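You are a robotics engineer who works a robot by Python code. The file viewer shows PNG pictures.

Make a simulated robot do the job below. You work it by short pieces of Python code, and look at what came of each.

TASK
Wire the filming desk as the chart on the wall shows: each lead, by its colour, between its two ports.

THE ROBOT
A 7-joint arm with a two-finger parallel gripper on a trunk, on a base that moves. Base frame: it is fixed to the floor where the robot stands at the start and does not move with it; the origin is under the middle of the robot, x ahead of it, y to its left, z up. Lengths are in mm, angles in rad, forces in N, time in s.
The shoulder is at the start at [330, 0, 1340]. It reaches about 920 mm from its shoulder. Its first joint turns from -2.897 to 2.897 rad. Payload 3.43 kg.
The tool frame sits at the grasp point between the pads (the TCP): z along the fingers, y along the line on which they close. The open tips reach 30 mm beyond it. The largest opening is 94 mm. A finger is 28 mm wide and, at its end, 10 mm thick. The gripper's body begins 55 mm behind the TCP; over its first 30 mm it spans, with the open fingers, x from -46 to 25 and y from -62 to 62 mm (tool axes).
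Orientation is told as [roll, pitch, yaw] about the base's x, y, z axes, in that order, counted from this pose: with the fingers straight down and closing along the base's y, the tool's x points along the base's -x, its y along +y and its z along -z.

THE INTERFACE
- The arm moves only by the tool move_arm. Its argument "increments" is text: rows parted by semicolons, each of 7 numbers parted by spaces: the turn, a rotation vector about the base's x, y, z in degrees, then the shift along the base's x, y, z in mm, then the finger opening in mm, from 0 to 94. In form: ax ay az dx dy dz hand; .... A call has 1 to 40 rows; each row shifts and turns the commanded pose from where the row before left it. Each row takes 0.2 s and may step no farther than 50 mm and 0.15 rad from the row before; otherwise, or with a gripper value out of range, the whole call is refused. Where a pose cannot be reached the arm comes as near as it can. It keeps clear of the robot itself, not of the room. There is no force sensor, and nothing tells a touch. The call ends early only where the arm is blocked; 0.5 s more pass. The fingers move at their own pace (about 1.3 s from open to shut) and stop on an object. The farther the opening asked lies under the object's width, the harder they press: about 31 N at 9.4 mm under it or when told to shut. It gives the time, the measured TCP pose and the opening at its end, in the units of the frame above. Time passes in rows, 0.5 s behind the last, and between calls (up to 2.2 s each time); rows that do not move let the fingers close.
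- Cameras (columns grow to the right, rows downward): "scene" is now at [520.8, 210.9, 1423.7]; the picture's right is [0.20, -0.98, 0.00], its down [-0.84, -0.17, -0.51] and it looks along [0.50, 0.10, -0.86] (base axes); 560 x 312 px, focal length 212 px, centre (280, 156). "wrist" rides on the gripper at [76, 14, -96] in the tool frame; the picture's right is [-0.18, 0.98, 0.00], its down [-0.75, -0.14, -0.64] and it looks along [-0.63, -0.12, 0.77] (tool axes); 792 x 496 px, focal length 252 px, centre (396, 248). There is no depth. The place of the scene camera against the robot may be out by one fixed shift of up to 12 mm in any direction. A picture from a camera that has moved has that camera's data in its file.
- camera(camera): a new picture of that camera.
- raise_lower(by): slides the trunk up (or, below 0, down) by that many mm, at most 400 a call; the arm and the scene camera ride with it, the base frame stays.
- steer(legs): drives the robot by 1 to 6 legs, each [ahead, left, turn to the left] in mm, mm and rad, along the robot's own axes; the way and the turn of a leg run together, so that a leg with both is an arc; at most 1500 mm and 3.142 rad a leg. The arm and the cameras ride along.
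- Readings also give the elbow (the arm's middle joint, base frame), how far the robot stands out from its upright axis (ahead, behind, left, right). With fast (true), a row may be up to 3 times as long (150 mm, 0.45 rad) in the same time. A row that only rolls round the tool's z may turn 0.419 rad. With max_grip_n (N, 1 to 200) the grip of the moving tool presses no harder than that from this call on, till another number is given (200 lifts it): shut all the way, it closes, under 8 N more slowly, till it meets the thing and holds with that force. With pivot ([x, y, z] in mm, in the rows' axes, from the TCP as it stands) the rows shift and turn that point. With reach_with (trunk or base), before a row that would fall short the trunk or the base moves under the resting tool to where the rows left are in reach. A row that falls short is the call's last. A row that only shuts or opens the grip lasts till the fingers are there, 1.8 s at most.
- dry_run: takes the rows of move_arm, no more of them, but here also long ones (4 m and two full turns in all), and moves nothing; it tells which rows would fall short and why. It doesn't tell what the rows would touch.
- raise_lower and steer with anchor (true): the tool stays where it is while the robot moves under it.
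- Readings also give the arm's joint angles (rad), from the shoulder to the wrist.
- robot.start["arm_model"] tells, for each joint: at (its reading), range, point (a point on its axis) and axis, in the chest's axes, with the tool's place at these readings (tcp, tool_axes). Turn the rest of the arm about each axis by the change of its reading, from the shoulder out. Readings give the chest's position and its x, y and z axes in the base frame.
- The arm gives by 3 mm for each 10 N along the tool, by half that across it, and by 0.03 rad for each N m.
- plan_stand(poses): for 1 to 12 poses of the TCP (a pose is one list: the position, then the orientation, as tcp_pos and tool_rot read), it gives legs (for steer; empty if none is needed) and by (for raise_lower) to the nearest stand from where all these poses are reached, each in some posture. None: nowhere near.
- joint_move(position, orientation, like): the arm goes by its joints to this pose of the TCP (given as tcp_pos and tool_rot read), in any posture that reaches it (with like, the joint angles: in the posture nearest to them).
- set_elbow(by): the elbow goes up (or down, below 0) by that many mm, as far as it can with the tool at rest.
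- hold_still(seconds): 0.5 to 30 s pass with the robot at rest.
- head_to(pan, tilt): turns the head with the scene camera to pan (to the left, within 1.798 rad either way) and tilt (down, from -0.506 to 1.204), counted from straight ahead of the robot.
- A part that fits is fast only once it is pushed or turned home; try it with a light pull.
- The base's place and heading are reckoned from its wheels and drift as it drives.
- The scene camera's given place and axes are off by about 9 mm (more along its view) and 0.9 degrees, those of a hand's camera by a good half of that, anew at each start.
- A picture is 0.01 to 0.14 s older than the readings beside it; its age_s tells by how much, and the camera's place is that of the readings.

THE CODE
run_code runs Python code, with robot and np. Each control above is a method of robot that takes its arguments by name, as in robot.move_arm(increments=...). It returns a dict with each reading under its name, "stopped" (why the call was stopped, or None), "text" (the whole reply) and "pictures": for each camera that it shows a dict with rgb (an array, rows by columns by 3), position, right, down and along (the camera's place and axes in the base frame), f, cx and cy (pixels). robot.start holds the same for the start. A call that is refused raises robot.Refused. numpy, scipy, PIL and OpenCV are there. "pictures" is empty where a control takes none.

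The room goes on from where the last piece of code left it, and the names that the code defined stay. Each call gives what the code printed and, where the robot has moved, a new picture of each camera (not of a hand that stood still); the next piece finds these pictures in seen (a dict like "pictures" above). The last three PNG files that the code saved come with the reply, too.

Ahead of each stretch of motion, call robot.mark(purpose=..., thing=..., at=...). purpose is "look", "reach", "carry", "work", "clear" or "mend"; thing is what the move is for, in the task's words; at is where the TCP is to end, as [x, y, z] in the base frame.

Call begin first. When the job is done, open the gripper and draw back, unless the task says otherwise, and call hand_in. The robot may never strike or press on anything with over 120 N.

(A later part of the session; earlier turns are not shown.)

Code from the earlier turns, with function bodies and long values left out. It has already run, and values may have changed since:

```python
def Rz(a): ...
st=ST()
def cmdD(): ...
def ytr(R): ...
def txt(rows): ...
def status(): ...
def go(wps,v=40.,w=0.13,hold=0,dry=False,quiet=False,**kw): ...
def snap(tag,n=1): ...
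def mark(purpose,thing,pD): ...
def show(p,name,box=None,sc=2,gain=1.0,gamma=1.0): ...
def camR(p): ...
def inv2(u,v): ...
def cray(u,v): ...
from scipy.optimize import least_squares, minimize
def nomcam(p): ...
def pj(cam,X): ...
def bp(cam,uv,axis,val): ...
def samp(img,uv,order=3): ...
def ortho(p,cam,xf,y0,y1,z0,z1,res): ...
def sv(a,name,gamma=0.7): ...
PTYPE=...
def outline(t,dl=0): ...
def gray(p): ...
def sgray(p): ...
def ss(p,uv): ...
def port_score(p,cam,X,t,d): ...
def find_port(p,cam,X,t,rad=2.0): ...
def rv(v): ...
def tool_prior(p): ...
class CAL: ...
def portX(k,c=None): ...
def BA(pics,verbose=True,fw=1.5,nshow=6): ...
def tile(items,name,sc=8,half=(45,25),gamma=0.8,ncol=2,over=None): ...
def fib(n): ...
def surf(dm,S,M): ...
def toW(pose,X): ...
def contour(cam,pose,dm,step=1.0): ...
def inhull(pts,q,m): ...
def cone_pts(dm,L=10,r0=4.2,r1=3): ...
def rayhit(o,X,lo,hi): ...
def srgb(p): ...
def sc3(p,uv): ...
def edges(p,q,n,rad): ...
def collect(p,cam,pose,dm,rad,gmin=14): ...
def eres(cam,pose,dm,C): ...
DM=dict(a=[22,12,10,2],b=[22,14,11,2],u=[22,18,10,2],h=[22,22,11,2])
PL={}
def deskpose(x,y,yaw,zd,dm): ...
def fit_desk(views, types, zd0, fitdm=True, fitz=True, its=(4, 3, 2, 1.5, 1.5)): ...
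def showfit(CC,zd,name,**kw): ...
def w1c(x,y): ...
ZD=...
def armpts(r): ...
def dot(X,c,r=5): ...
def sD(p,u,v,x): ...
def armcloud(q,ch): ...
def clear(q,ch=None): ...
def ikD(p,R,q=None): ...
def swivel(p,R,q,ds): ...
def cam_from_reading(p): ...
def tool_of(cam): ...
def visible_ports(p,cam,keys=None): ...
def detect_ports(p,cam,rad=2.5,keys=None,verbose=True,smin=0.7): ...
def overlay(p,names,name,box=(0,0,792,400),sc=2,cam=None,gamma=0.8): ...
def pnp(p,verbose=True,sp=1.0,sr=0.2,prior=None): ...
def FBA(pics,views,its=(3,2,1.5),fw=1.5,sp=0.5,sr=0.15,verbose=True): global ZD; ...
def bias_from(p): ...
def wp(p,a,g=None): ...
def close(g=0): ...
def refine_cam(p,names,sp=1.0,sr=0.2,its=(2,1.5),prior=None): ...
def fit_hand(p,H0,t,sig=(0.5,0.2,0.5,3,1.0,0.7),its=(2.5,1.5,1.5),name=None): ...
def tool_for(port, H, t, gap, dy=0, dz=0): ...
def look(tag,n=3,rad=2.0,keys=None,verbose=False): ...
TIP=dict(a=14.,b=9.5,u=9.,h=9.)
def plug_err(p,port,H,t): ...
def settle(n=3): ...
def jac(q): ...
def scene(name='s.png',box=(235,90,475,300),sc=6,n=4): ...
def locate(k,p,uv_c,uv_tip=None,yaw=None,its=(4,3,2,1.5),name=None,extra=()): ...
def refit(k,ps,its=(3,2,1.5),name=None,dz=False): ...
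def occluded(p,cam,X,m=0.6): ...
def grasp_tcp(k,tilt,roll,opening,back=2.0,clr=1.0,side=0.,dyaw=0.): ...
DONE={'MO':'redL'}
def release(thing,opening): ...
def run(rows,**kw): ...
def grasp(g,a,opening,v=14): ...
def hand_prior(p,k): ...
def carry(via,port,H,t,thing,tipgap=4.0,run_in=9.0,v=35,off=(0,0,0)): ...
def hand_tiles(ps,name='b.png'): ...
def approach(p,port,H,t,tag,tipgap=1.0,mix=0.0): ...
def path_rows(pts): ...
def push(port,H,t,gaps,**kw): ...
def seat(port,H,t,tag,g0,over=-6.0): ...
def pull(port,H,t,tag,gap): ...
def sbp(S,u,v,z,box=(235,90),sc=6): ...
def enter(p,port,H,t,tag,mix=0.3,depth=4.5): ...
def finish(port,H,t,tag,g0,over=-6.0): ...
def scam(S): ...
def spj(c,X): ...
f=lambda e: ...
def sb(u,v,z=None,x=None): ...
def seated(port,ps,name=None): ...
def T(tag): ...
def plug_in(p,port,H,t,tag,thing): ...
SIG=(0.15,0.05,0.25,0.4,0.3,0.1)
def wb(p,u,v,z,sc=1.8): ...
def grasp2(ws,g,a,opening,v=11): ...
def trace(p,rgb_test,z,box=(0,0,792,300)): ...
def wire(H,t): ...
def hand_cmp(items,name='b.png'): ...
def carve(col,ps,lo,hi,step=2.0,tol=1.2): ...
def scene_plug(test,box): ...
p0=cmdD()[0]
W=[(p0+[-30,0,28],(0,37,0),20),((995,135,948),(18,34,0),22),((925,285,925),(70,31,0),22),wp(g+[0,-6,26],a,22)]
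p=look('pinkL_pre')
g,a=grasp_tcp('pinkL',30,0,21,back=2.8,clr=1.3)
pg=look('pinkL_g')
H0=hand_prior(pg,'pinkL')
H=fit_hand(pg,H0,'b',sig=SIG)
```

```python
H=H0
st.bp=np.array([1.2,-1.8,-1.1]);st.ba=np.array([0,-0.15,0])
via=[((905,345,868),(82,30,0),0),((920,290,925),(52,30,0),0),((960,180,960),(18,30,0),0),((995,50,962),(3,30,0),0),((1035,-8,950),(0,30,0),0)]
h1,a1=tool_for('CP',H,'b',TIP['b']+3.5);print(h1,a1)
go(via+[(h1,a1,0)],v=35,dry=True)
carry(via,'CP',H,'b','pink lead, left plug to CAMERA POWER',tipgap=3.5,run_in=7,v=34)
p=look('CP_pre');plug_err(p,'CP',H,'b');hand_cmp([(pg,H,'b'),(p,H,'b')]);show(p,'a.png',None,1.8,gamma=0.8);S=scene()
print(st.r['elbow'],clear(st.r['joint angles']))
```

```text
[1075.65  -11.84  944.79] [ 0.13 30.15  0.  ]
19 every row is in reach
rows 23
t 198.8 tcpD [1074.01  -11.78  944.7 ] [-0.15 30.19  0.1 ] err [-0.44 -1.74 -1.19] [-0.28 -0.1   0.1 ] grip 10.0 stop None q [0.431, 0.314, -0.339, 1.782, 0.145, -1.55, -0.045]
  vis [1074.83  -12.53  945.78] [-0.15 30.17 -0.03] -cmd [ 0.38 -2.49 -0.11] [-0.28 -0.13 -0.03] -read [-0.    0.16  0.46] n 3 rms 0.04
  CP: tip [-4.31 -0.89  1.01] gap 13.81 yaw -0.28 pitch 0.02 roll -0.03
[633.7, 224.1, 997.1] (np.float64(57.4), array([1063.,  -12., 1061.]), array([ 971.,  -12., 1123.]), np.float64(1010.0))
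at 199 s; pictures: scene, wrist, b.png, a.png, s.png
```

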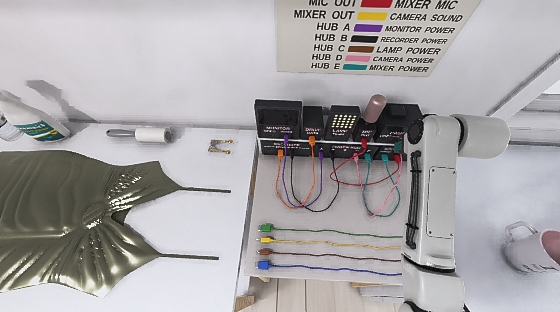

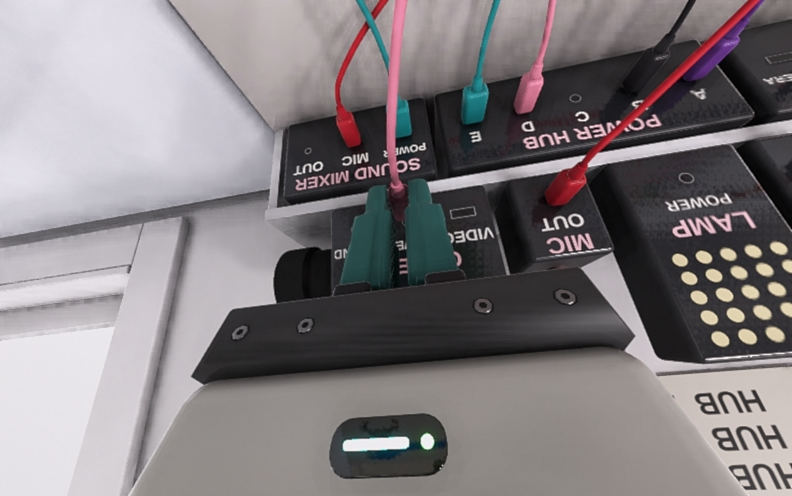

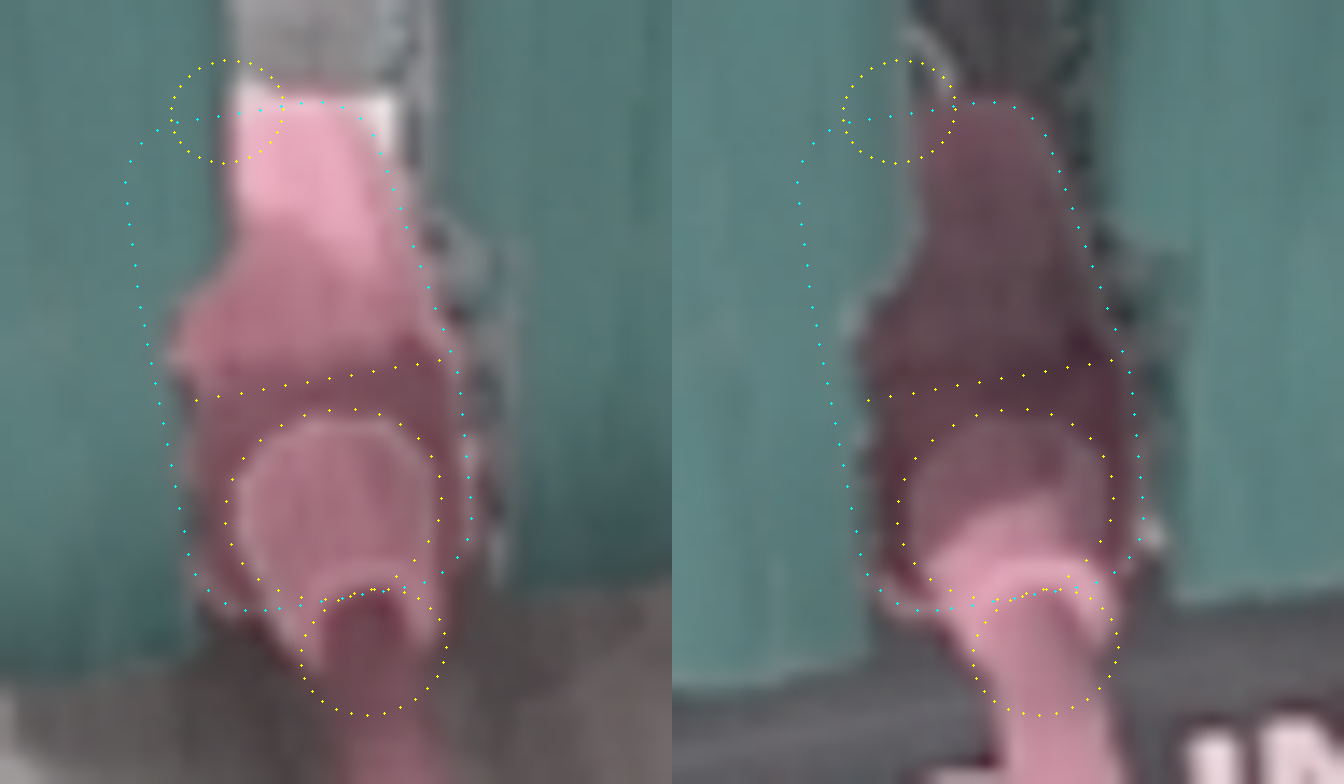

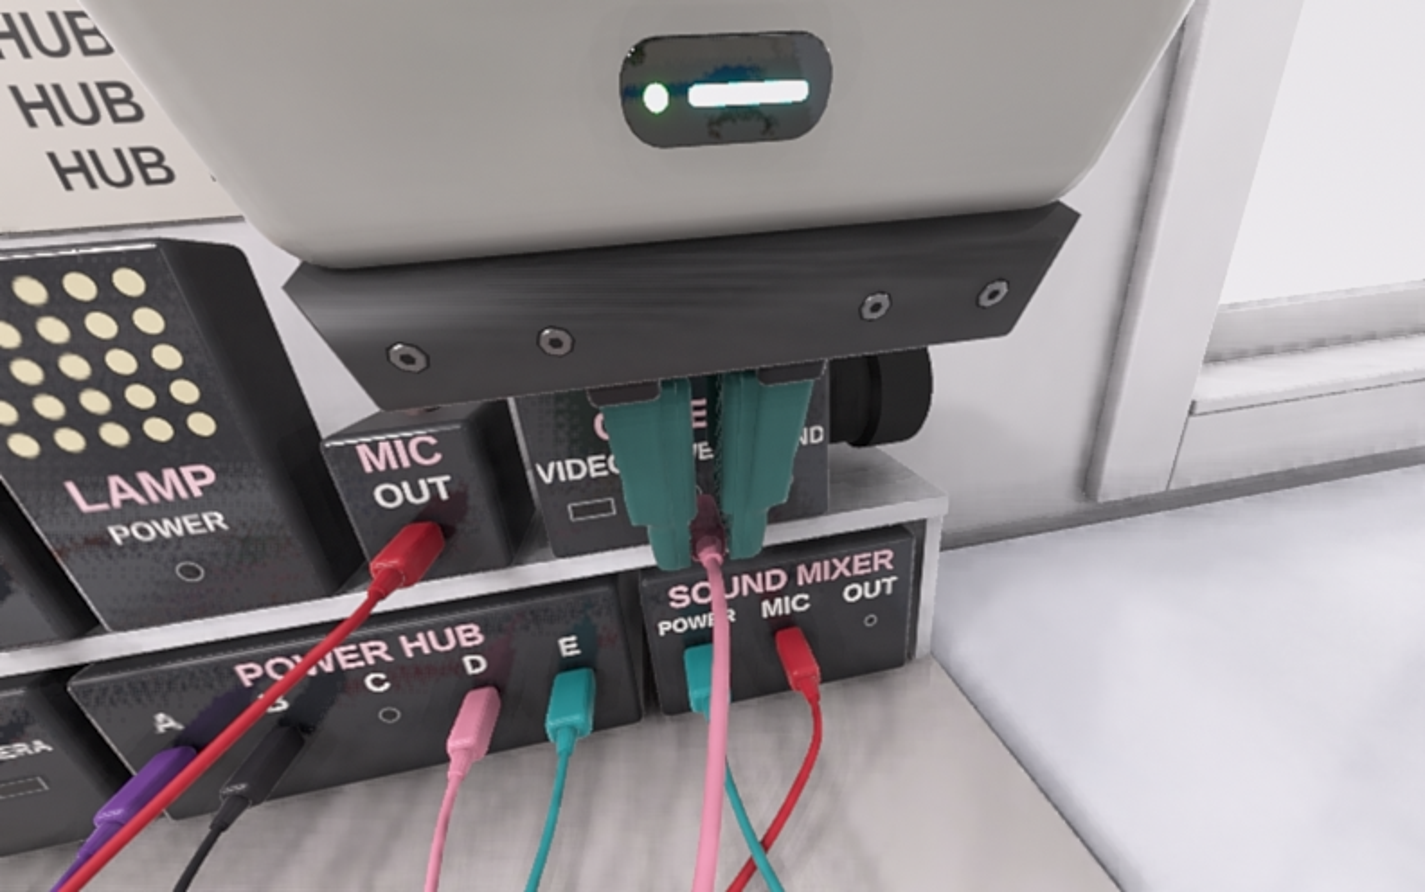

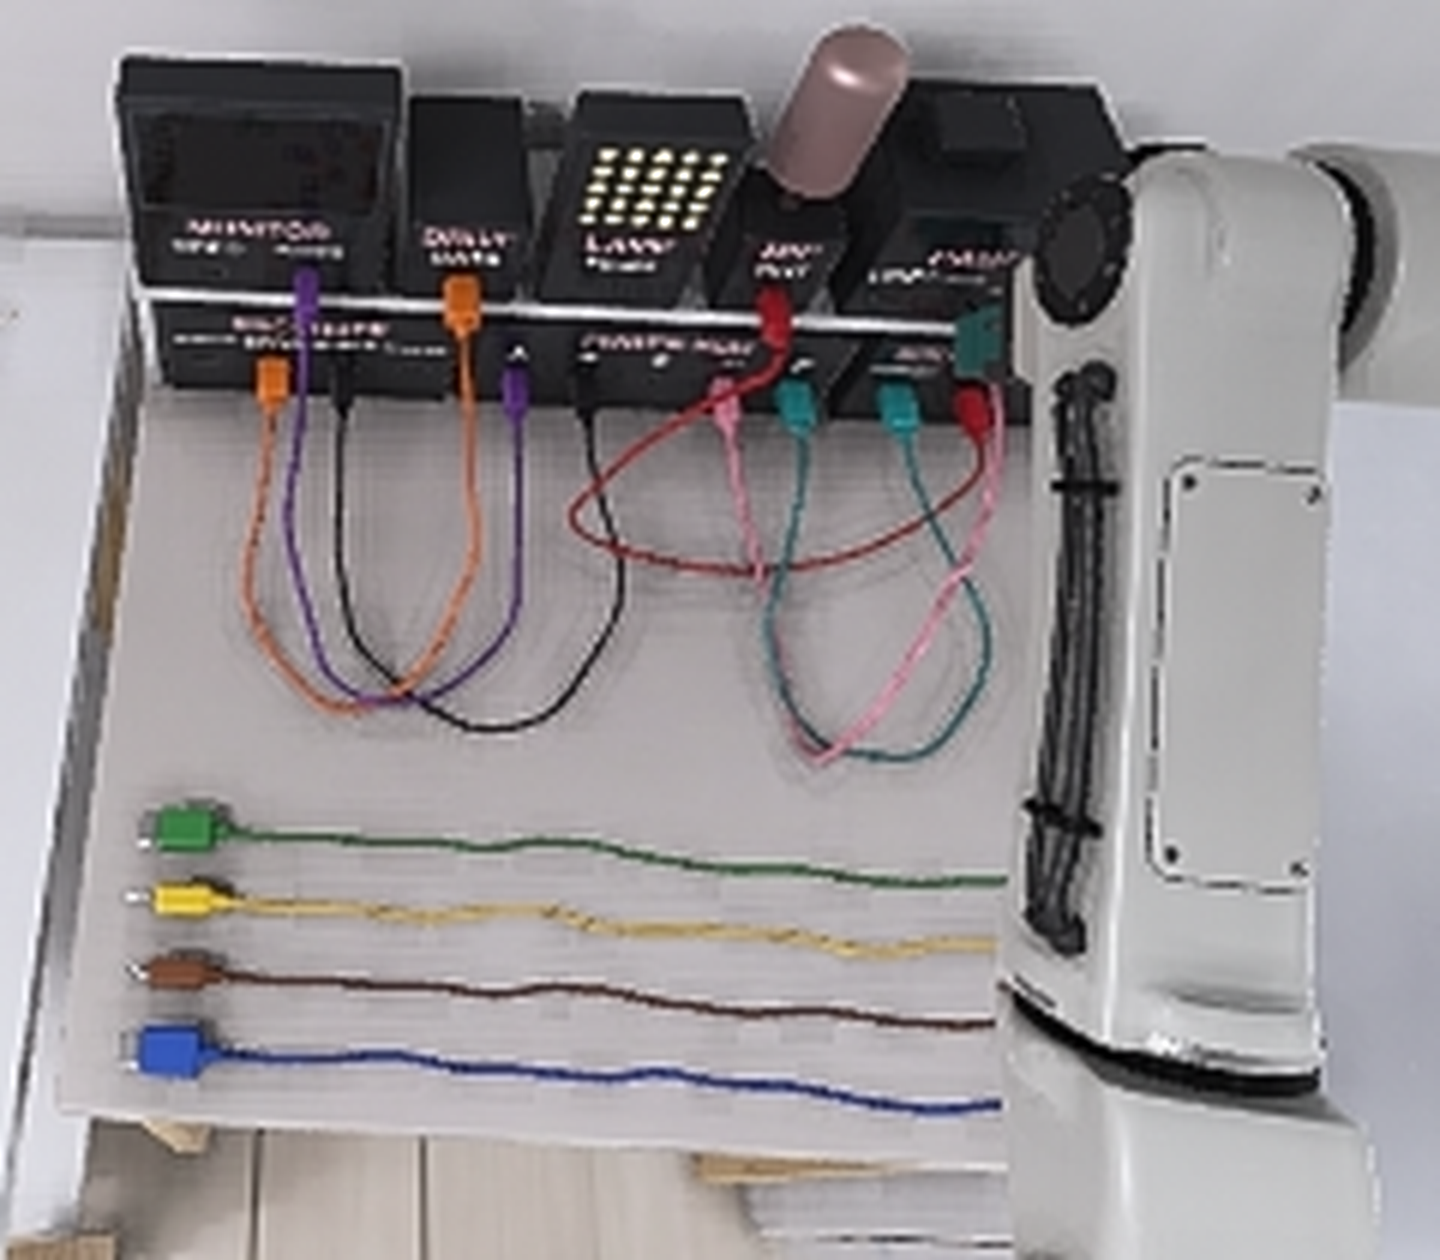

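```python
def seated2(port,ps,name=None):
    t=PTYPE[port];d0=DM[t];N=Rz(-CAL.sl);X=portX(port);x=np.zeros(7)
    pose=lambda x:(X+N@(np.array([-13,0,0])+x[:3]),N@rv(np.radians(x[3:6])))
    dm=lambda x:d0+np.array([1,1,1,0])*x[6]
    for rad in(3,2,1.5):
        CC=[(p,collect(p,p['cam'],pose(x),dm(x),rad,gmin=12)) for p in ps]
        x=least_squares(lambda x:np.concatenate([eres(p['cam'],pose(x),dm(x),C)/0.4 for p,C in CC]+[x/[3,0.1,0.1,3,0.7,0.7,0.5]]),x,loss='soft_l1').x
    v=pose(x)[0]-ps[0]['cam'][0];k=(x[1]*v[1]+x[2]*v[2])/(v[1]**2+v[2]**2)
    print(port,'dx %.2f'%(x[0]-k*v[0]),x.round(2),[(len(C[0]),eres(p['cam'],pose(x),dm(x),C).std().round(2).item()) for p,C in CC])
    if name: tile([(p,pj(p['cam'],pose(x)[0])) for p,C in CC],name,sc=8,half=(50,36),ncol=min(2,len(CC)),over=[[(contour(p['cam'],pose(np.zeros(7)),d0,1)[2],(0,255,255))] for p,C in CC],gamma=0.6)
seated2('HD',[p],'c.png');seated2('MO',[p]);seated2('HE',[p]);seated2('XM',[p])
plug_in(p,'CP',H,'b','CP','pink lead, left plug into CAMERA POWER')
```

```text
HD dx 0.10 [ 0.1  -0.06 -0.03  0.21  0.23  0.33  0.57] [(98, 0.16)]
MO dx 0.19 [ 0.15  0.14  0.2  -1.93  0.49  0.07  0.55] [(100, 0.22)]
HE dx 0.18 [ 0.21  0.23  0.03 -0.13  0.33 -0.18  0.44] [(103, 0.15)]
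XM dx 0.23 [ 0.21  0.18 -0.03 -1.29  0.11 -0.33  0.52] [(82, 0.17)]
  CP: tip [-4.31 -0.89  1.01] gap 13.81 yaw -0.28 pitch 0.02 roll -0.03
t 199.5 tcpD [1077.68  -11.01  945.1 ] [ 0.51 30.08  0.05] err [ 0.7  -1.42 -0.14] [ 0.1  -0.2   0.02] grip 10.0 stop None q [0.431, 0.319, -0.339, 1.77, 0.152, -1.545, -0.052]
  vis [1077.64  -12.5   944.84] [ 0.43 30.06  0.01] -cmd [ 0.66 -2.91 -0.41] [ 0.01 -0.22 -0.01] -read [ 0.06 -0.55 -0.13] n 3 rms 0.04
  CP: tip [-1.55 -0.45 -0.01] gap 11.05 yaw 0.30 pitch -0.09 roll 0.01
  CP: tip [-1.55 -0.45 -0.01] gap 11.05 yaw 0.30 pitch -0.09 roll 0.01
t 200.8 tcpD [1082.07  -12.46  945.4 ] [ 0.28 30.02 -0.05] err [-0.92 -3.34  0.19] [ 0.07 -0.31 -0.07] grip 10.0 stop None q [0.426, 0.332, -0.34, 1.754, 0.15, -1.541, -0.045]
  vis [1081.97  -12.    945.09] [ 0.25 29.99 -0.06] -cmd [-1.02 -2.89 -0.12] [ 0.05 -0.35 -0.08] -read [-0.6  -0.01 -0.16] n 3 rms 0.01
  CP: tip [ 2.74 -0.12  0.19] gap 6.76 yaw 0.12 pitch -0.16 roll -0.06
t 201.9 tcpD [1088.92  -11.72  944.9 ] [ 0.14 29.34  0.  ] err [-5.06 -2.63 -0.31] [-0.07 -1.   -0.02] grip 10.0 stop None q [0.417, 0.356, -0.34, 1.721, 0.15, -1.541, -0.035]
  vis [1089.2   -11.87  945.46] [ 0.09 29.38 -0.08] -cmd [-4.78 -2.78  0.25] [-0.11 -0.96 -0.1 ] -read [ 0.66 -0.16  0.43] n 4 rms 0.07
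  CP: tip [ 9.67 -0.13  0.14] gap -0.17 yaw -0.04 pitch -0.76 roll -0.08
t 202.6 tcpD [1088.6   -11.34  945.  ] [ 0.17 30.42 -0.15] err [ 2.15 -2.23 -0.21] [-0.04  0.09 -0.17] grip 10.0 stop None q [0.421, 0.344, -0.339, 1.735, 0.15, -1.525, -0.044]
  vis [1088.57  -11.99  944.86] [ 0.25 30.41 -0.09] -cmd [ 2.12 -2.88 -0.35] [ 0.04  0.07 -0.11] -read [ 0.14 -0.62  0.33] n 4 rms 0.06
  CP: tip [ 9.55 -0.14  0.25] gap -0.05 yaw 0.12 pitch 0.26 roll -0.09
at 203 s; pictures: scene, wrist, c.png, b.png
```

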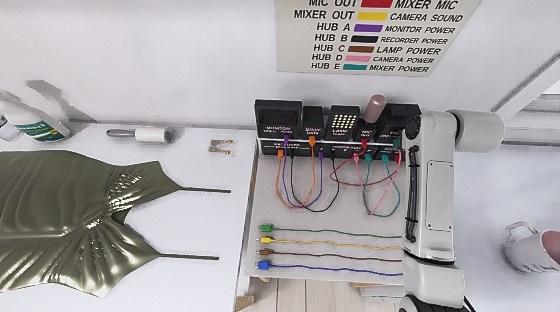

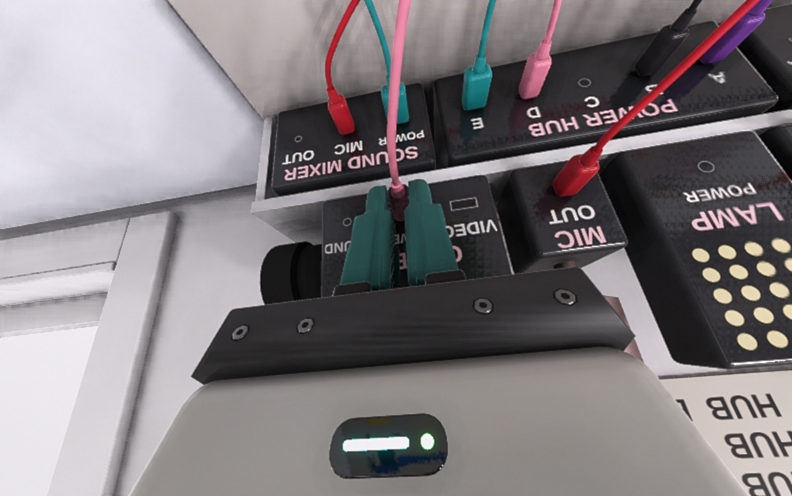

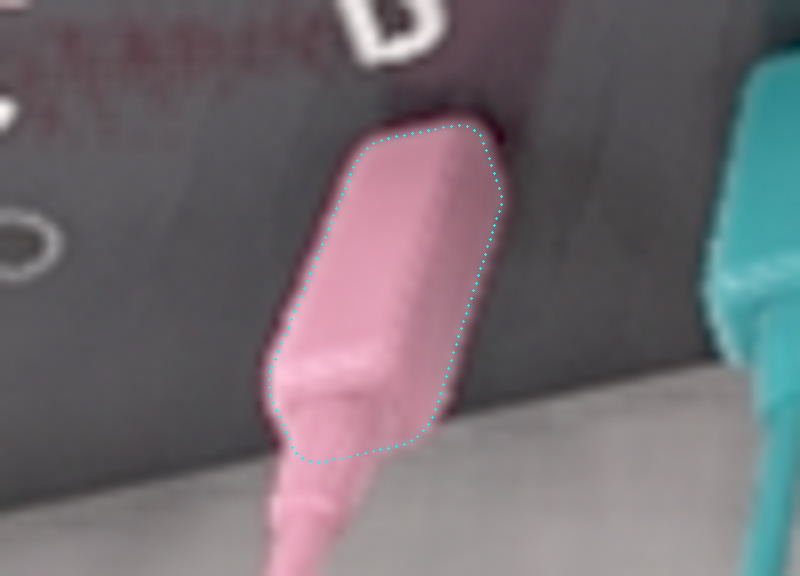

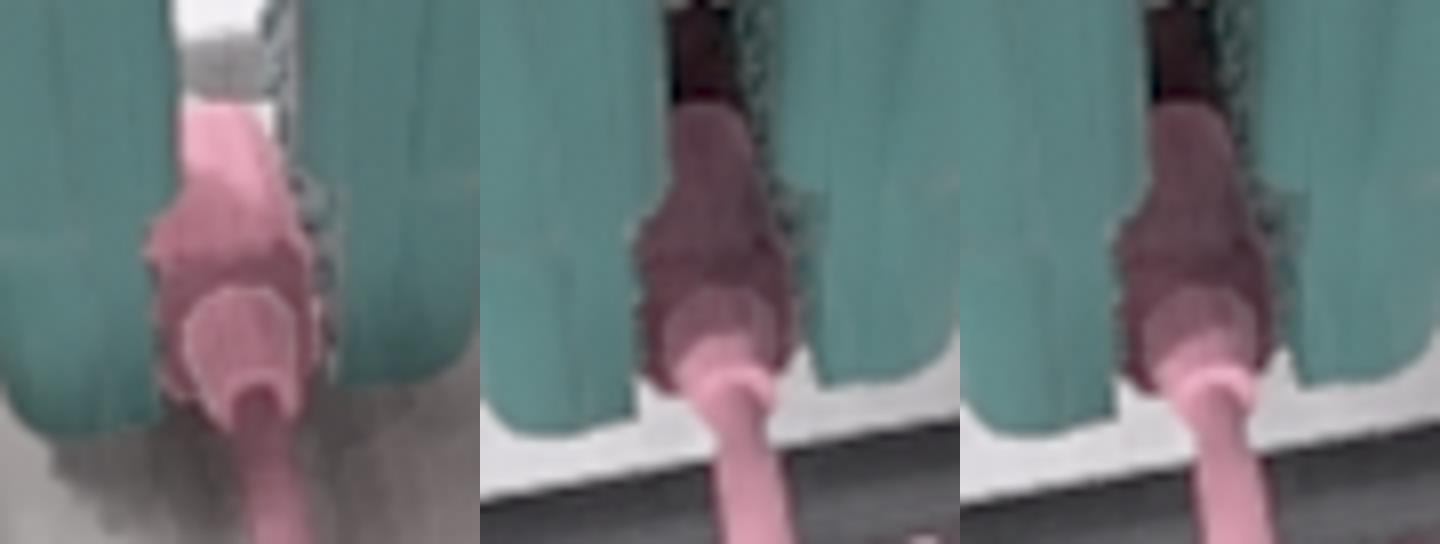

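```python
DONE['CP']=dict(H=H)
PL['greenL']=np.array([871.8,359.0,91.4])
st.bp=np.array([0.8,-2.0,0.0]);st.ba=np.array([0,-0.1,0])
g,a=grasp_tcp('greenL',34,0,27,back=2.8,clr=1.2,side=-0.8);print(g,a)
p0=cmdD()[0]
W=[(p0+[-20,0,28],(0,30,0),20),((1000,60,985),(15,31,0),27),((895,260,935),(72,33,0),27),wp(g+[0,-6,26],a,27)]
go(W,v=45,dry=True)
release('pink lead, left plug',20)
mark('reach','green lead, left plug',g)
go(W,v=44,hold=1)
p=look('greenL_pre');refit('greenL',[p],its=(2,1.5,1.5),name='b.png');refit('yellowL',[p],its=(2,1.5,1.5));show(p,'a.png',None,1.8,gamma=0.8);S=scene()
print(st.r['elbow'],clear(st.r['joint angles']))
```

```text
[873.04 340.84 833.45] [91.4 34.   0. ]
16 every row is in reach
t 203.5 tcpD [1088.27  -12.29  943.9 ] [ 0.22 30.42 -0.05] err [ 1.82 -3.18 -1.31] [ 0.02  0.09 -0.07] grip 19.8 stop None q [0.422, 0.339, -0.339, 1.735, 0.15, -1.522, -0.044]
t 206.9 tcpD [875.11 337.26 858.4 ] [91.65 33.92  0.1 ] err [ 2.86  0.42 -1.05] [ 0.25 -0.18  0.1 ] grip 27.1 stop None q [0.148, -0.03, -0.564, 1.99, 0.532, -1.7, -1.045]
  vis [875.3  335.92 858.18] [91.56 33.86  0.03] -cmd [ 3.05 -0.92 -1.27] [ 0.16 -0.24  0.03] -read [ 0.24 -0.77 -0.21] n 2 rms 0.01
   greenL [871.75 359.77  91.87  -0.  ] [(90, 0.33)]
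   yellowL [840.67 358.76  90.07   0.  ] [(79, 0.29)]
[504.0, 266.2, 965.9] (np.float64(185.3), array([ 935.,  216., 1030.]), array([ 879.,  223., 1029.]), np.float64(919.0))
at 207 s; pictures: scene, wrist, b.png, a.png, s.png
```

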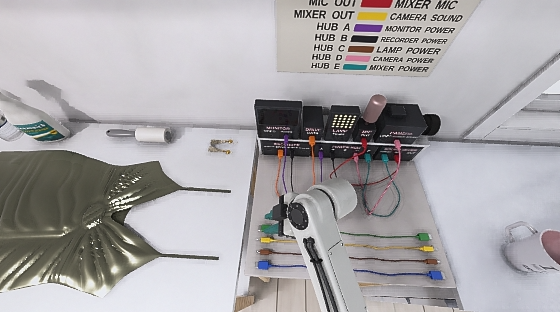

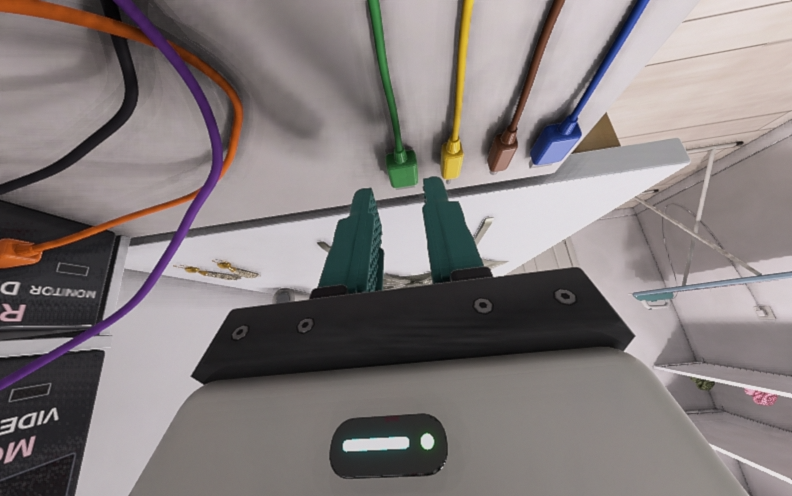

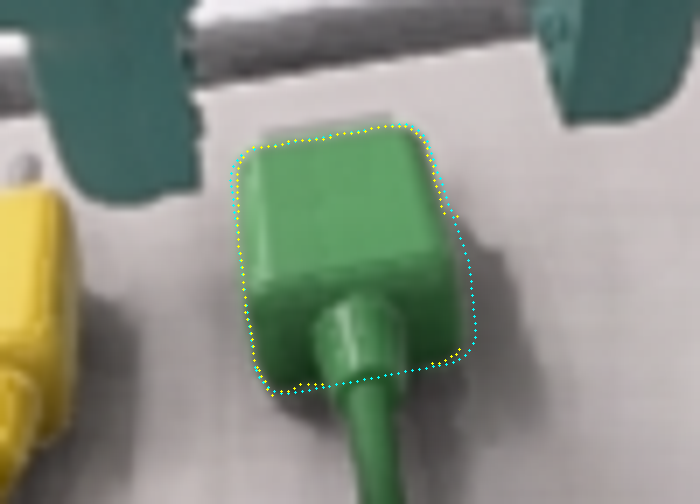

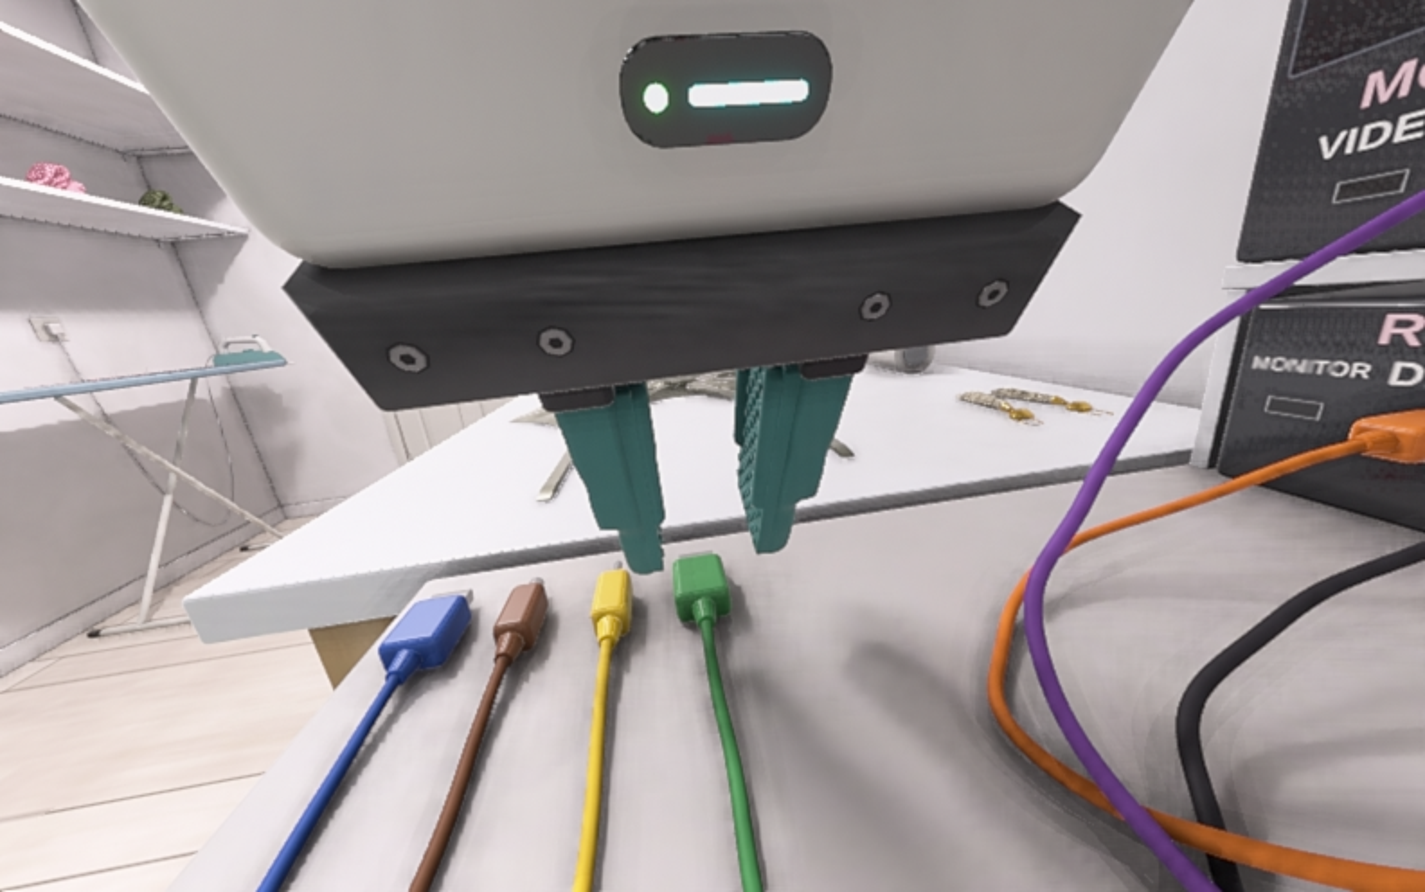

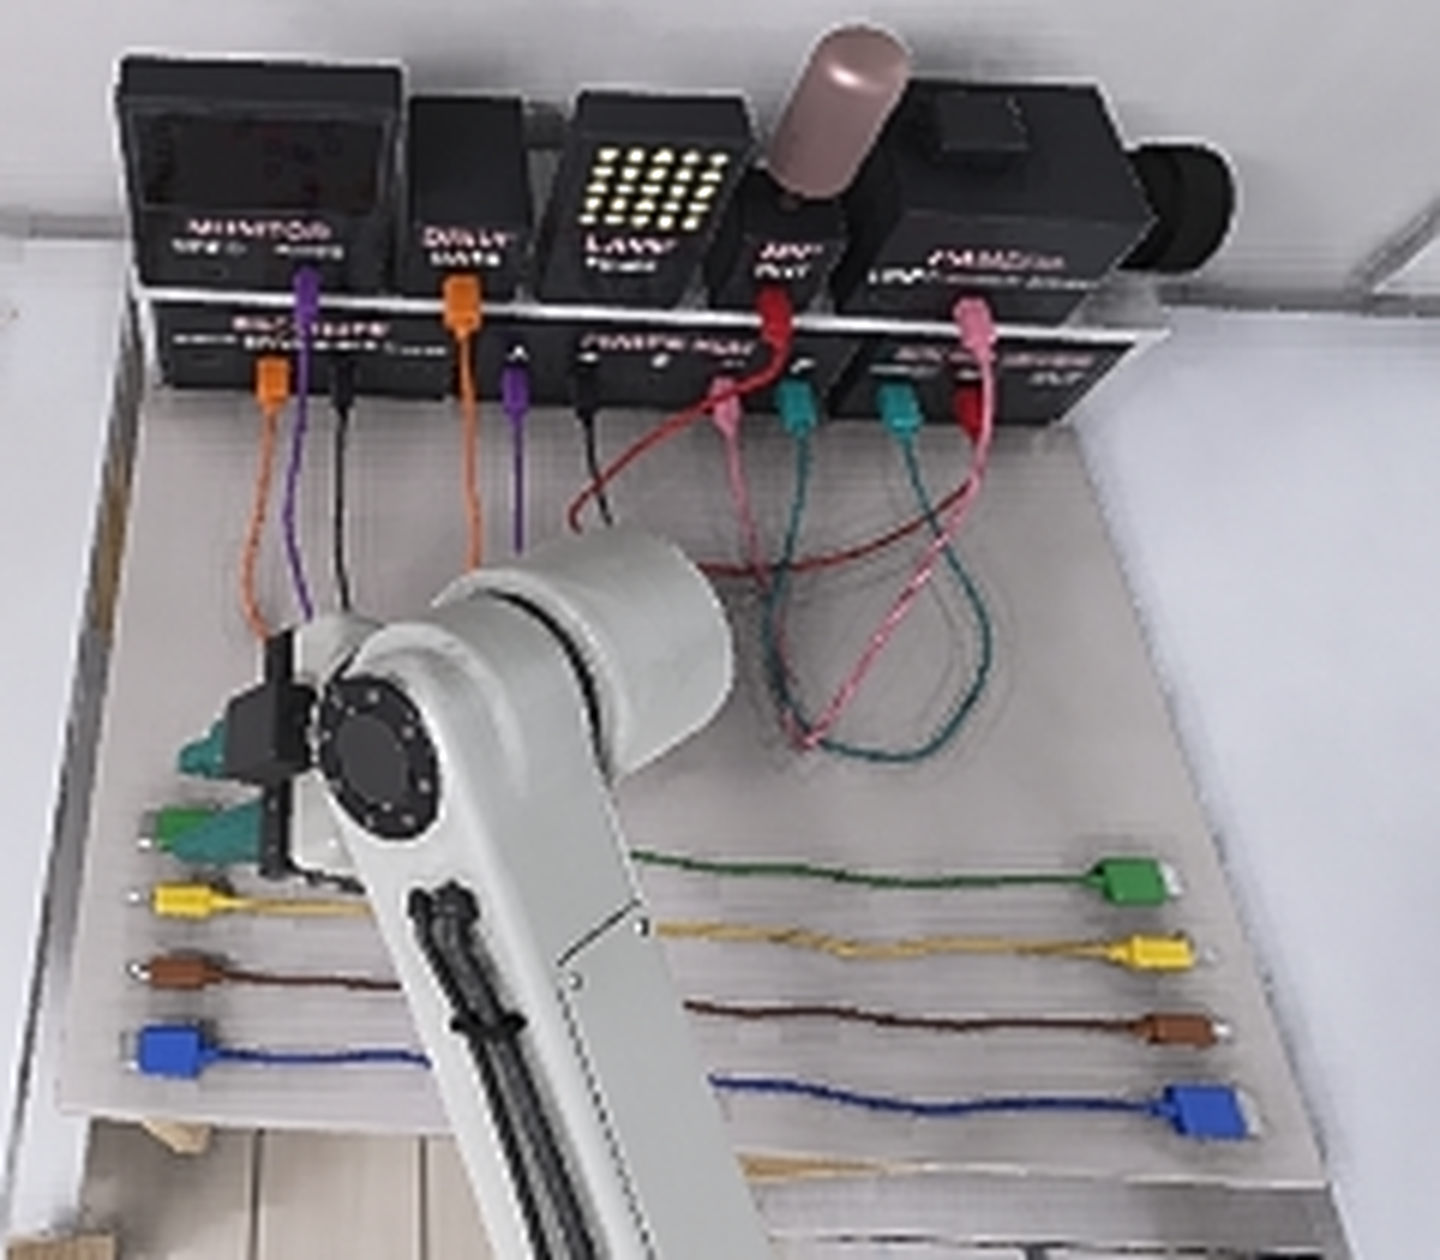

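```python
PL['greenL']=np.array([871.8,359.0,90.8]);refit('greenL',[p,T('pinkL_pre'),T('pinkL_g'),T('purpleL_pre'),T('purpleL_g')],its=(1.5,1.5))
st.bp=np.array([1.6,-1.6,-0.7]);st.ba=np.array([0.1,-0.15,0.])
g,a=grasp_tcp('greenL',34,0,27,back=2.9,clr=1.3,side=-0.8);print(g,a)
mark('reach','green lead, left plug',g)
grasp(g,a,27)
pg=look('greenL_g');H0=hand_prior(pg,'greenL');H=fit_hand(pg,H0,'h',sig=SIG)
hand_cmp([(pg,H0,'h'),(pg,H,'h')]);print(st.r['elbow'],clear(st.r['joint angles']))
```

```text
greenL [871.75 359.19  91.65   0.  ] [(84, 0.43), (113, 0.37), (117, 0.66), (95, 0.5), (120, 0.53)]
[873.08 340.94 833.55] [91.65 34.    0.  ]
t 208.8 tcpD [874.06 341.52 833.4 ] [91.38 34.03  0.05] err [ 2.59 -1.02 -0.85] [-0.16 -0.12  0.05] grip 17.6 stop None q [0.141, -0.04, -0.565, 1.925, 0.524, -1.634, -1.075]
  vis [874.11 340.24 834.  ] [91.4  33.99  0.05] -cmd [ 2.63 -2.3  -0.25] [-0.15 -0.16  0.05] -read [ 0.18 -0.19  0.46] n 1 rms 0.00
  off-centre before closing 1.84 yaw diff -0.2
  finger front corner behind body front 3.6, low corner [-13.84   0.    -4.26]
in hand: d [ 0.14 -0.    0.56  0.16  0.82 -0.  ] sd [0.19 0.05 0.12 0.38 0.47 0.1 ] n 45 rms 0.49
[503.0, 263.9, 968.4] (np.float64(186.7), array([ 933.,  221., 1002.]), array([ 877.,  228., 1004.]), np.float64(894.0))
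at 209 s; pictures: scene, wrist, b.png
```

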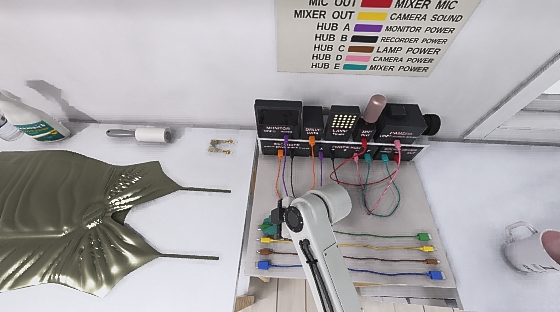

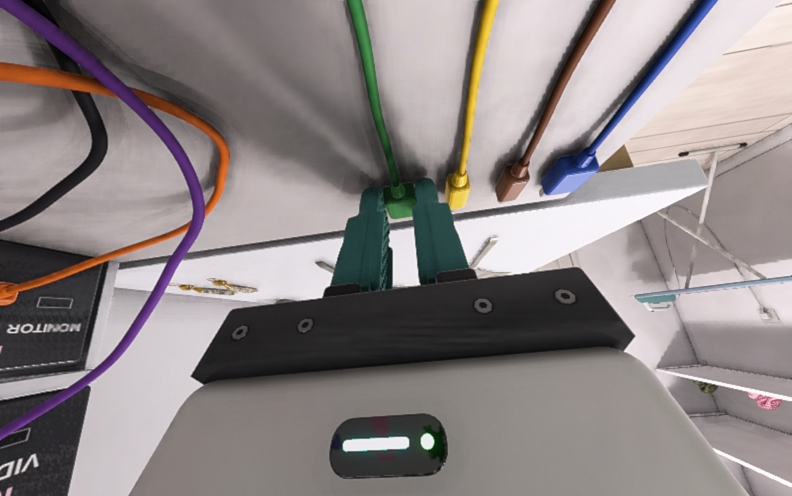

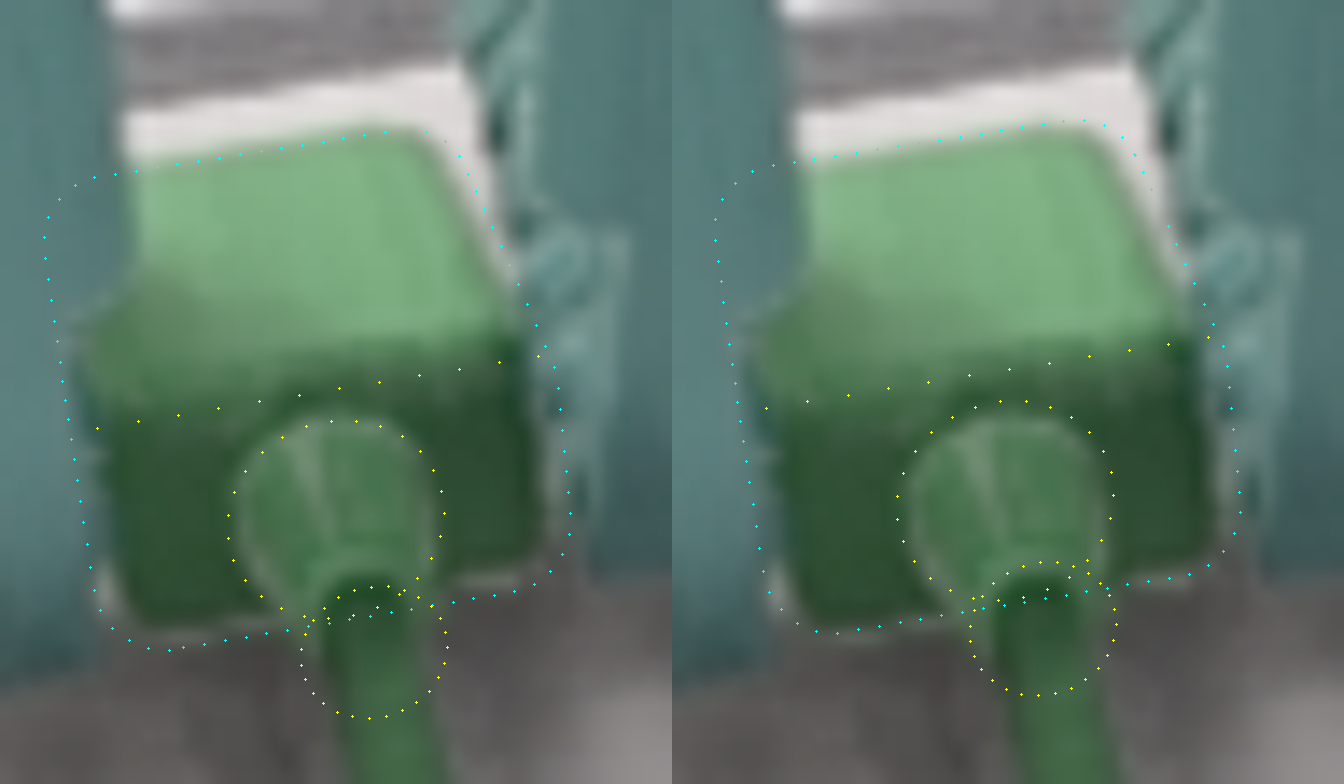

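```python
ps=[T('greenL_pre'),T('pinkL_pre'),T('pinkL_g'),T('purpleL_pre'),T('purpleL_g')]
def fitdims(k,ps,d0):
    n=len(ps);x=np.r_[PL[k],d0[:3],np.zeros(2*n)];x0=x.copy()
    def po(x,i):
        d=np.r_[x[3:6],2.9];return deskpose(x[0]+x[6+2*i],x[1]+x[7+2*i],x[2],ZD,d),d
    for rad in (2,1.5,1.2):
        CC=[collect(q,q['cam'],*po(x,i),rad) for i,q in enumerate(ps)]
        x=least_squares(lambda x:np.concatenate([eres(q['cam'],*po(x,i),CC[i])/0.3 for i,q in enumerate(ps)]+[(x-x0)/np.r_[5,5,5,2,2,1,[0.5]*(2*n)]]),x,loss='soft_l1').x
    print(k,x[:6],[eres(q['cam'],*po(x,i),CC[i]).std().round(2).item() for i,q in enumerate(ps)],x[6:].round(1));return x
xg=fitdims('greenL',ps,np.array([25.5,18,11.7]))
xb=fitdims('blueL',ps,np.array([25.5,18,11.7]))
xy=fitdims('yellowL',ps,np.array([25.5,11.6,11.7]))
```

```text
greenL [871.54 359.57  90.32  25.54  18.81  11.6 ] [0.21, 0.22, 0.22, 0.18, 0.24] [ 0.   0.4  0.1  0.1  0.2  0.7 -0.  -0.8 -0.2 -0.6]
blueL [778.87 358.07  90.52  25.42  18.66  12.03] [0.19, 0.17, 0.28, 0.25, 0.29] [ 0.   0.1  0.1 -0.2 -0.3  0.6  0.1 -0.1 -0.1 -0.1]
yellowL [840.81 358.14  90.62  25.52  11.71  11.98] [0.25, 0.21, 0.24, 0.23, 0.22] [-0.1  0.1 -0.  -0.   0.1  0.3  0.1 -0.2 -0.  -0.2]
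at 209 s; pictures: none, as the robot has not moved
```

```python
DM['h']=np.array([25.5,18.7,11.7,2.9]);PL['greenL']=np.array([871.55,359.5,90.4])
H0=hand_prior(pg,'greenL')
Ha=fit_hand(pg,H0,'h',sig=(0.6,0.1,0.6,0.5,0.2,0.1));Hb=fit_hand(pg,H0,'h',sig=(0.6,0.1,0.6,0.5,2.0,0.1))
for h in(H0,Ha,Hb): print(H0[1].T@(h[0]+h[1][:,0]*22-H0[0]))
hand_cmp([(pg,Ha,'h'),(pg,Hb,'h')])
```

```text
off-centre before closing 2.17 yaw diff 1.0
  finger front corner behind body front 3.9, low corner [-14.16   0.    -4.26]
in hand: d [ 1.54  0.02 -0.24  0.07  0.15  0.01] sd [0.56 0.08 0.27 0.44 0.22 0.1 ] n 54 rms 0.32
in hand: d [0.78 0.07 0.2  0.02 1.31 0.01] sd [0.59 0.08 0.31 0.43 0.58 0.1 ] n 55 rms 0.3
[22.  0.  0.]
[23.54  0.02 -0.3 ]
[22.78  0.07 -0.31]
at 209 s; pictures: b.png
```

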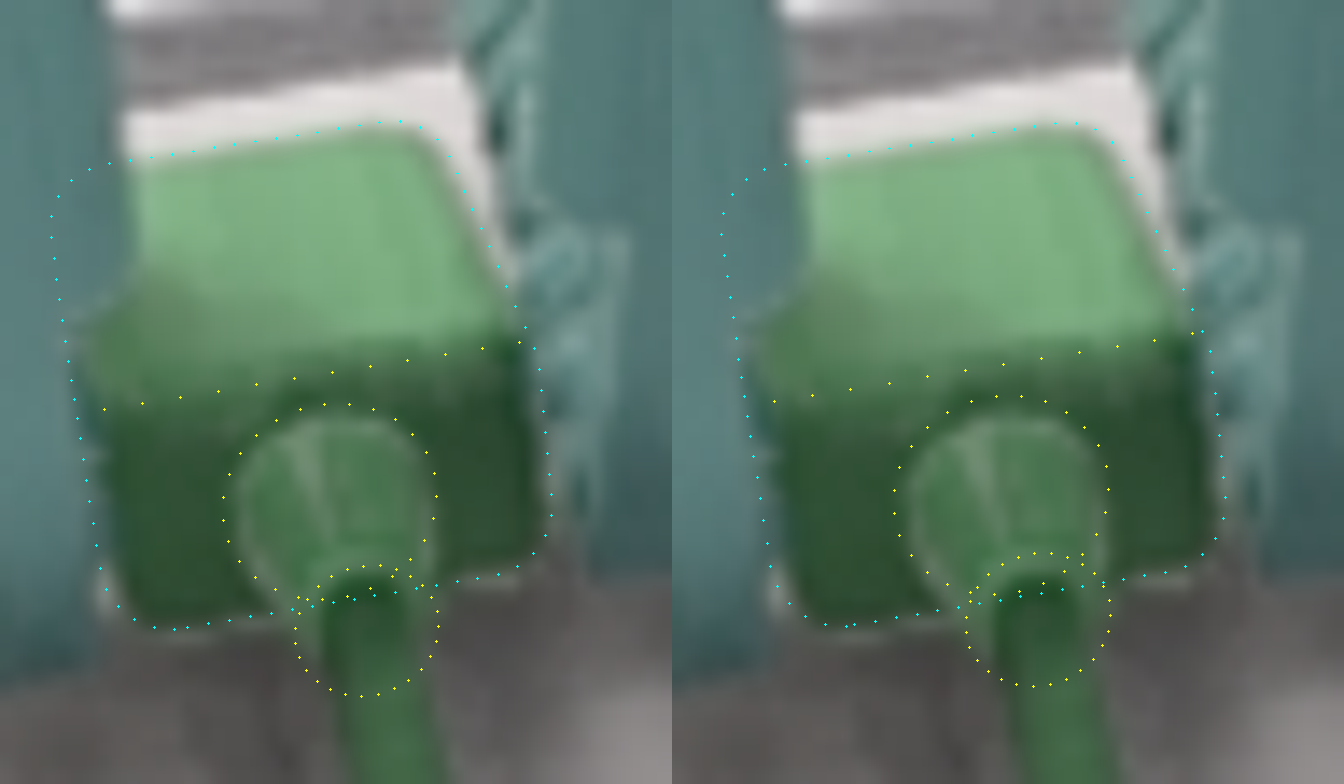

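```python
H=(H0[0]+H0[1]@[1.1,0,-0.05],H0[1])
st.bp=np.array([1.2,-1.6,-1.0]);st.ba=np.array([0,-0.15,0])
via=[((876,358,878),(90,34,0),0),((892,405,950),(76,34,0),0),((950,403,958),(36,34,0),0),((1008,378,912),(6,34,0),0),((1046,370,875),(0,34,0),0)]
h1,a1=tool_for('RM',H,'h',TIP['h']+3.5);print(h1,a1)
go(via+[(h1,a1,0)],v=35,dry=True)
carry(via,'RM',H,'h','green lead, left plug to RECORDER MONITOR',tipgap=3.5,run_in=7,v=27)
p=look('RM_pre');plug_err(p,'RM',H,'h');hand_cmp([(pg,H,'h'),(p,H,'h')]);show(p,'a.png',None,1.8,gamma=0.8);S=scene()
print(st.r['elbow'],clear(st.r['joint angles']))
```

```text
[1072.25  369.1   865.9 ] [ 0.13 33.99  0.  ]
17 every row is in reach
rows 23
t 213.5 tcpD [1071.57  367.49  866.5 ] [ 0.   33.86  0.14] err [ 0.52 -3.2  -0.4 ] [-0.13 -0.27  0.14] grip 17.9 stop None q [-0.15, 0.375, -0.688, 1.401, -0.206, -1.293, 0.866]
  vis [1072.09  368.03  866.36] [-0.02 33.94  0.01] -cmd [ 1.05 -2.66 -0.55] [-0.15 -0.19  0.01] -read [0.07 0.66 0.49] n 2 rms 0.03
  RM: tip [-3.68 -1.17  0.42] gap 12.68 yaw -0.15 pitch -0.04 roll 0.01
[629.3, 325.4, 1006.6] (np.float64(66.3), array([1054.,  369.,  980.]), array([ 958.,  369., 1036.]), np.float64(927.0))
at 214 s; pictures: scene, wrist, b.png, a.png, s.png
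```

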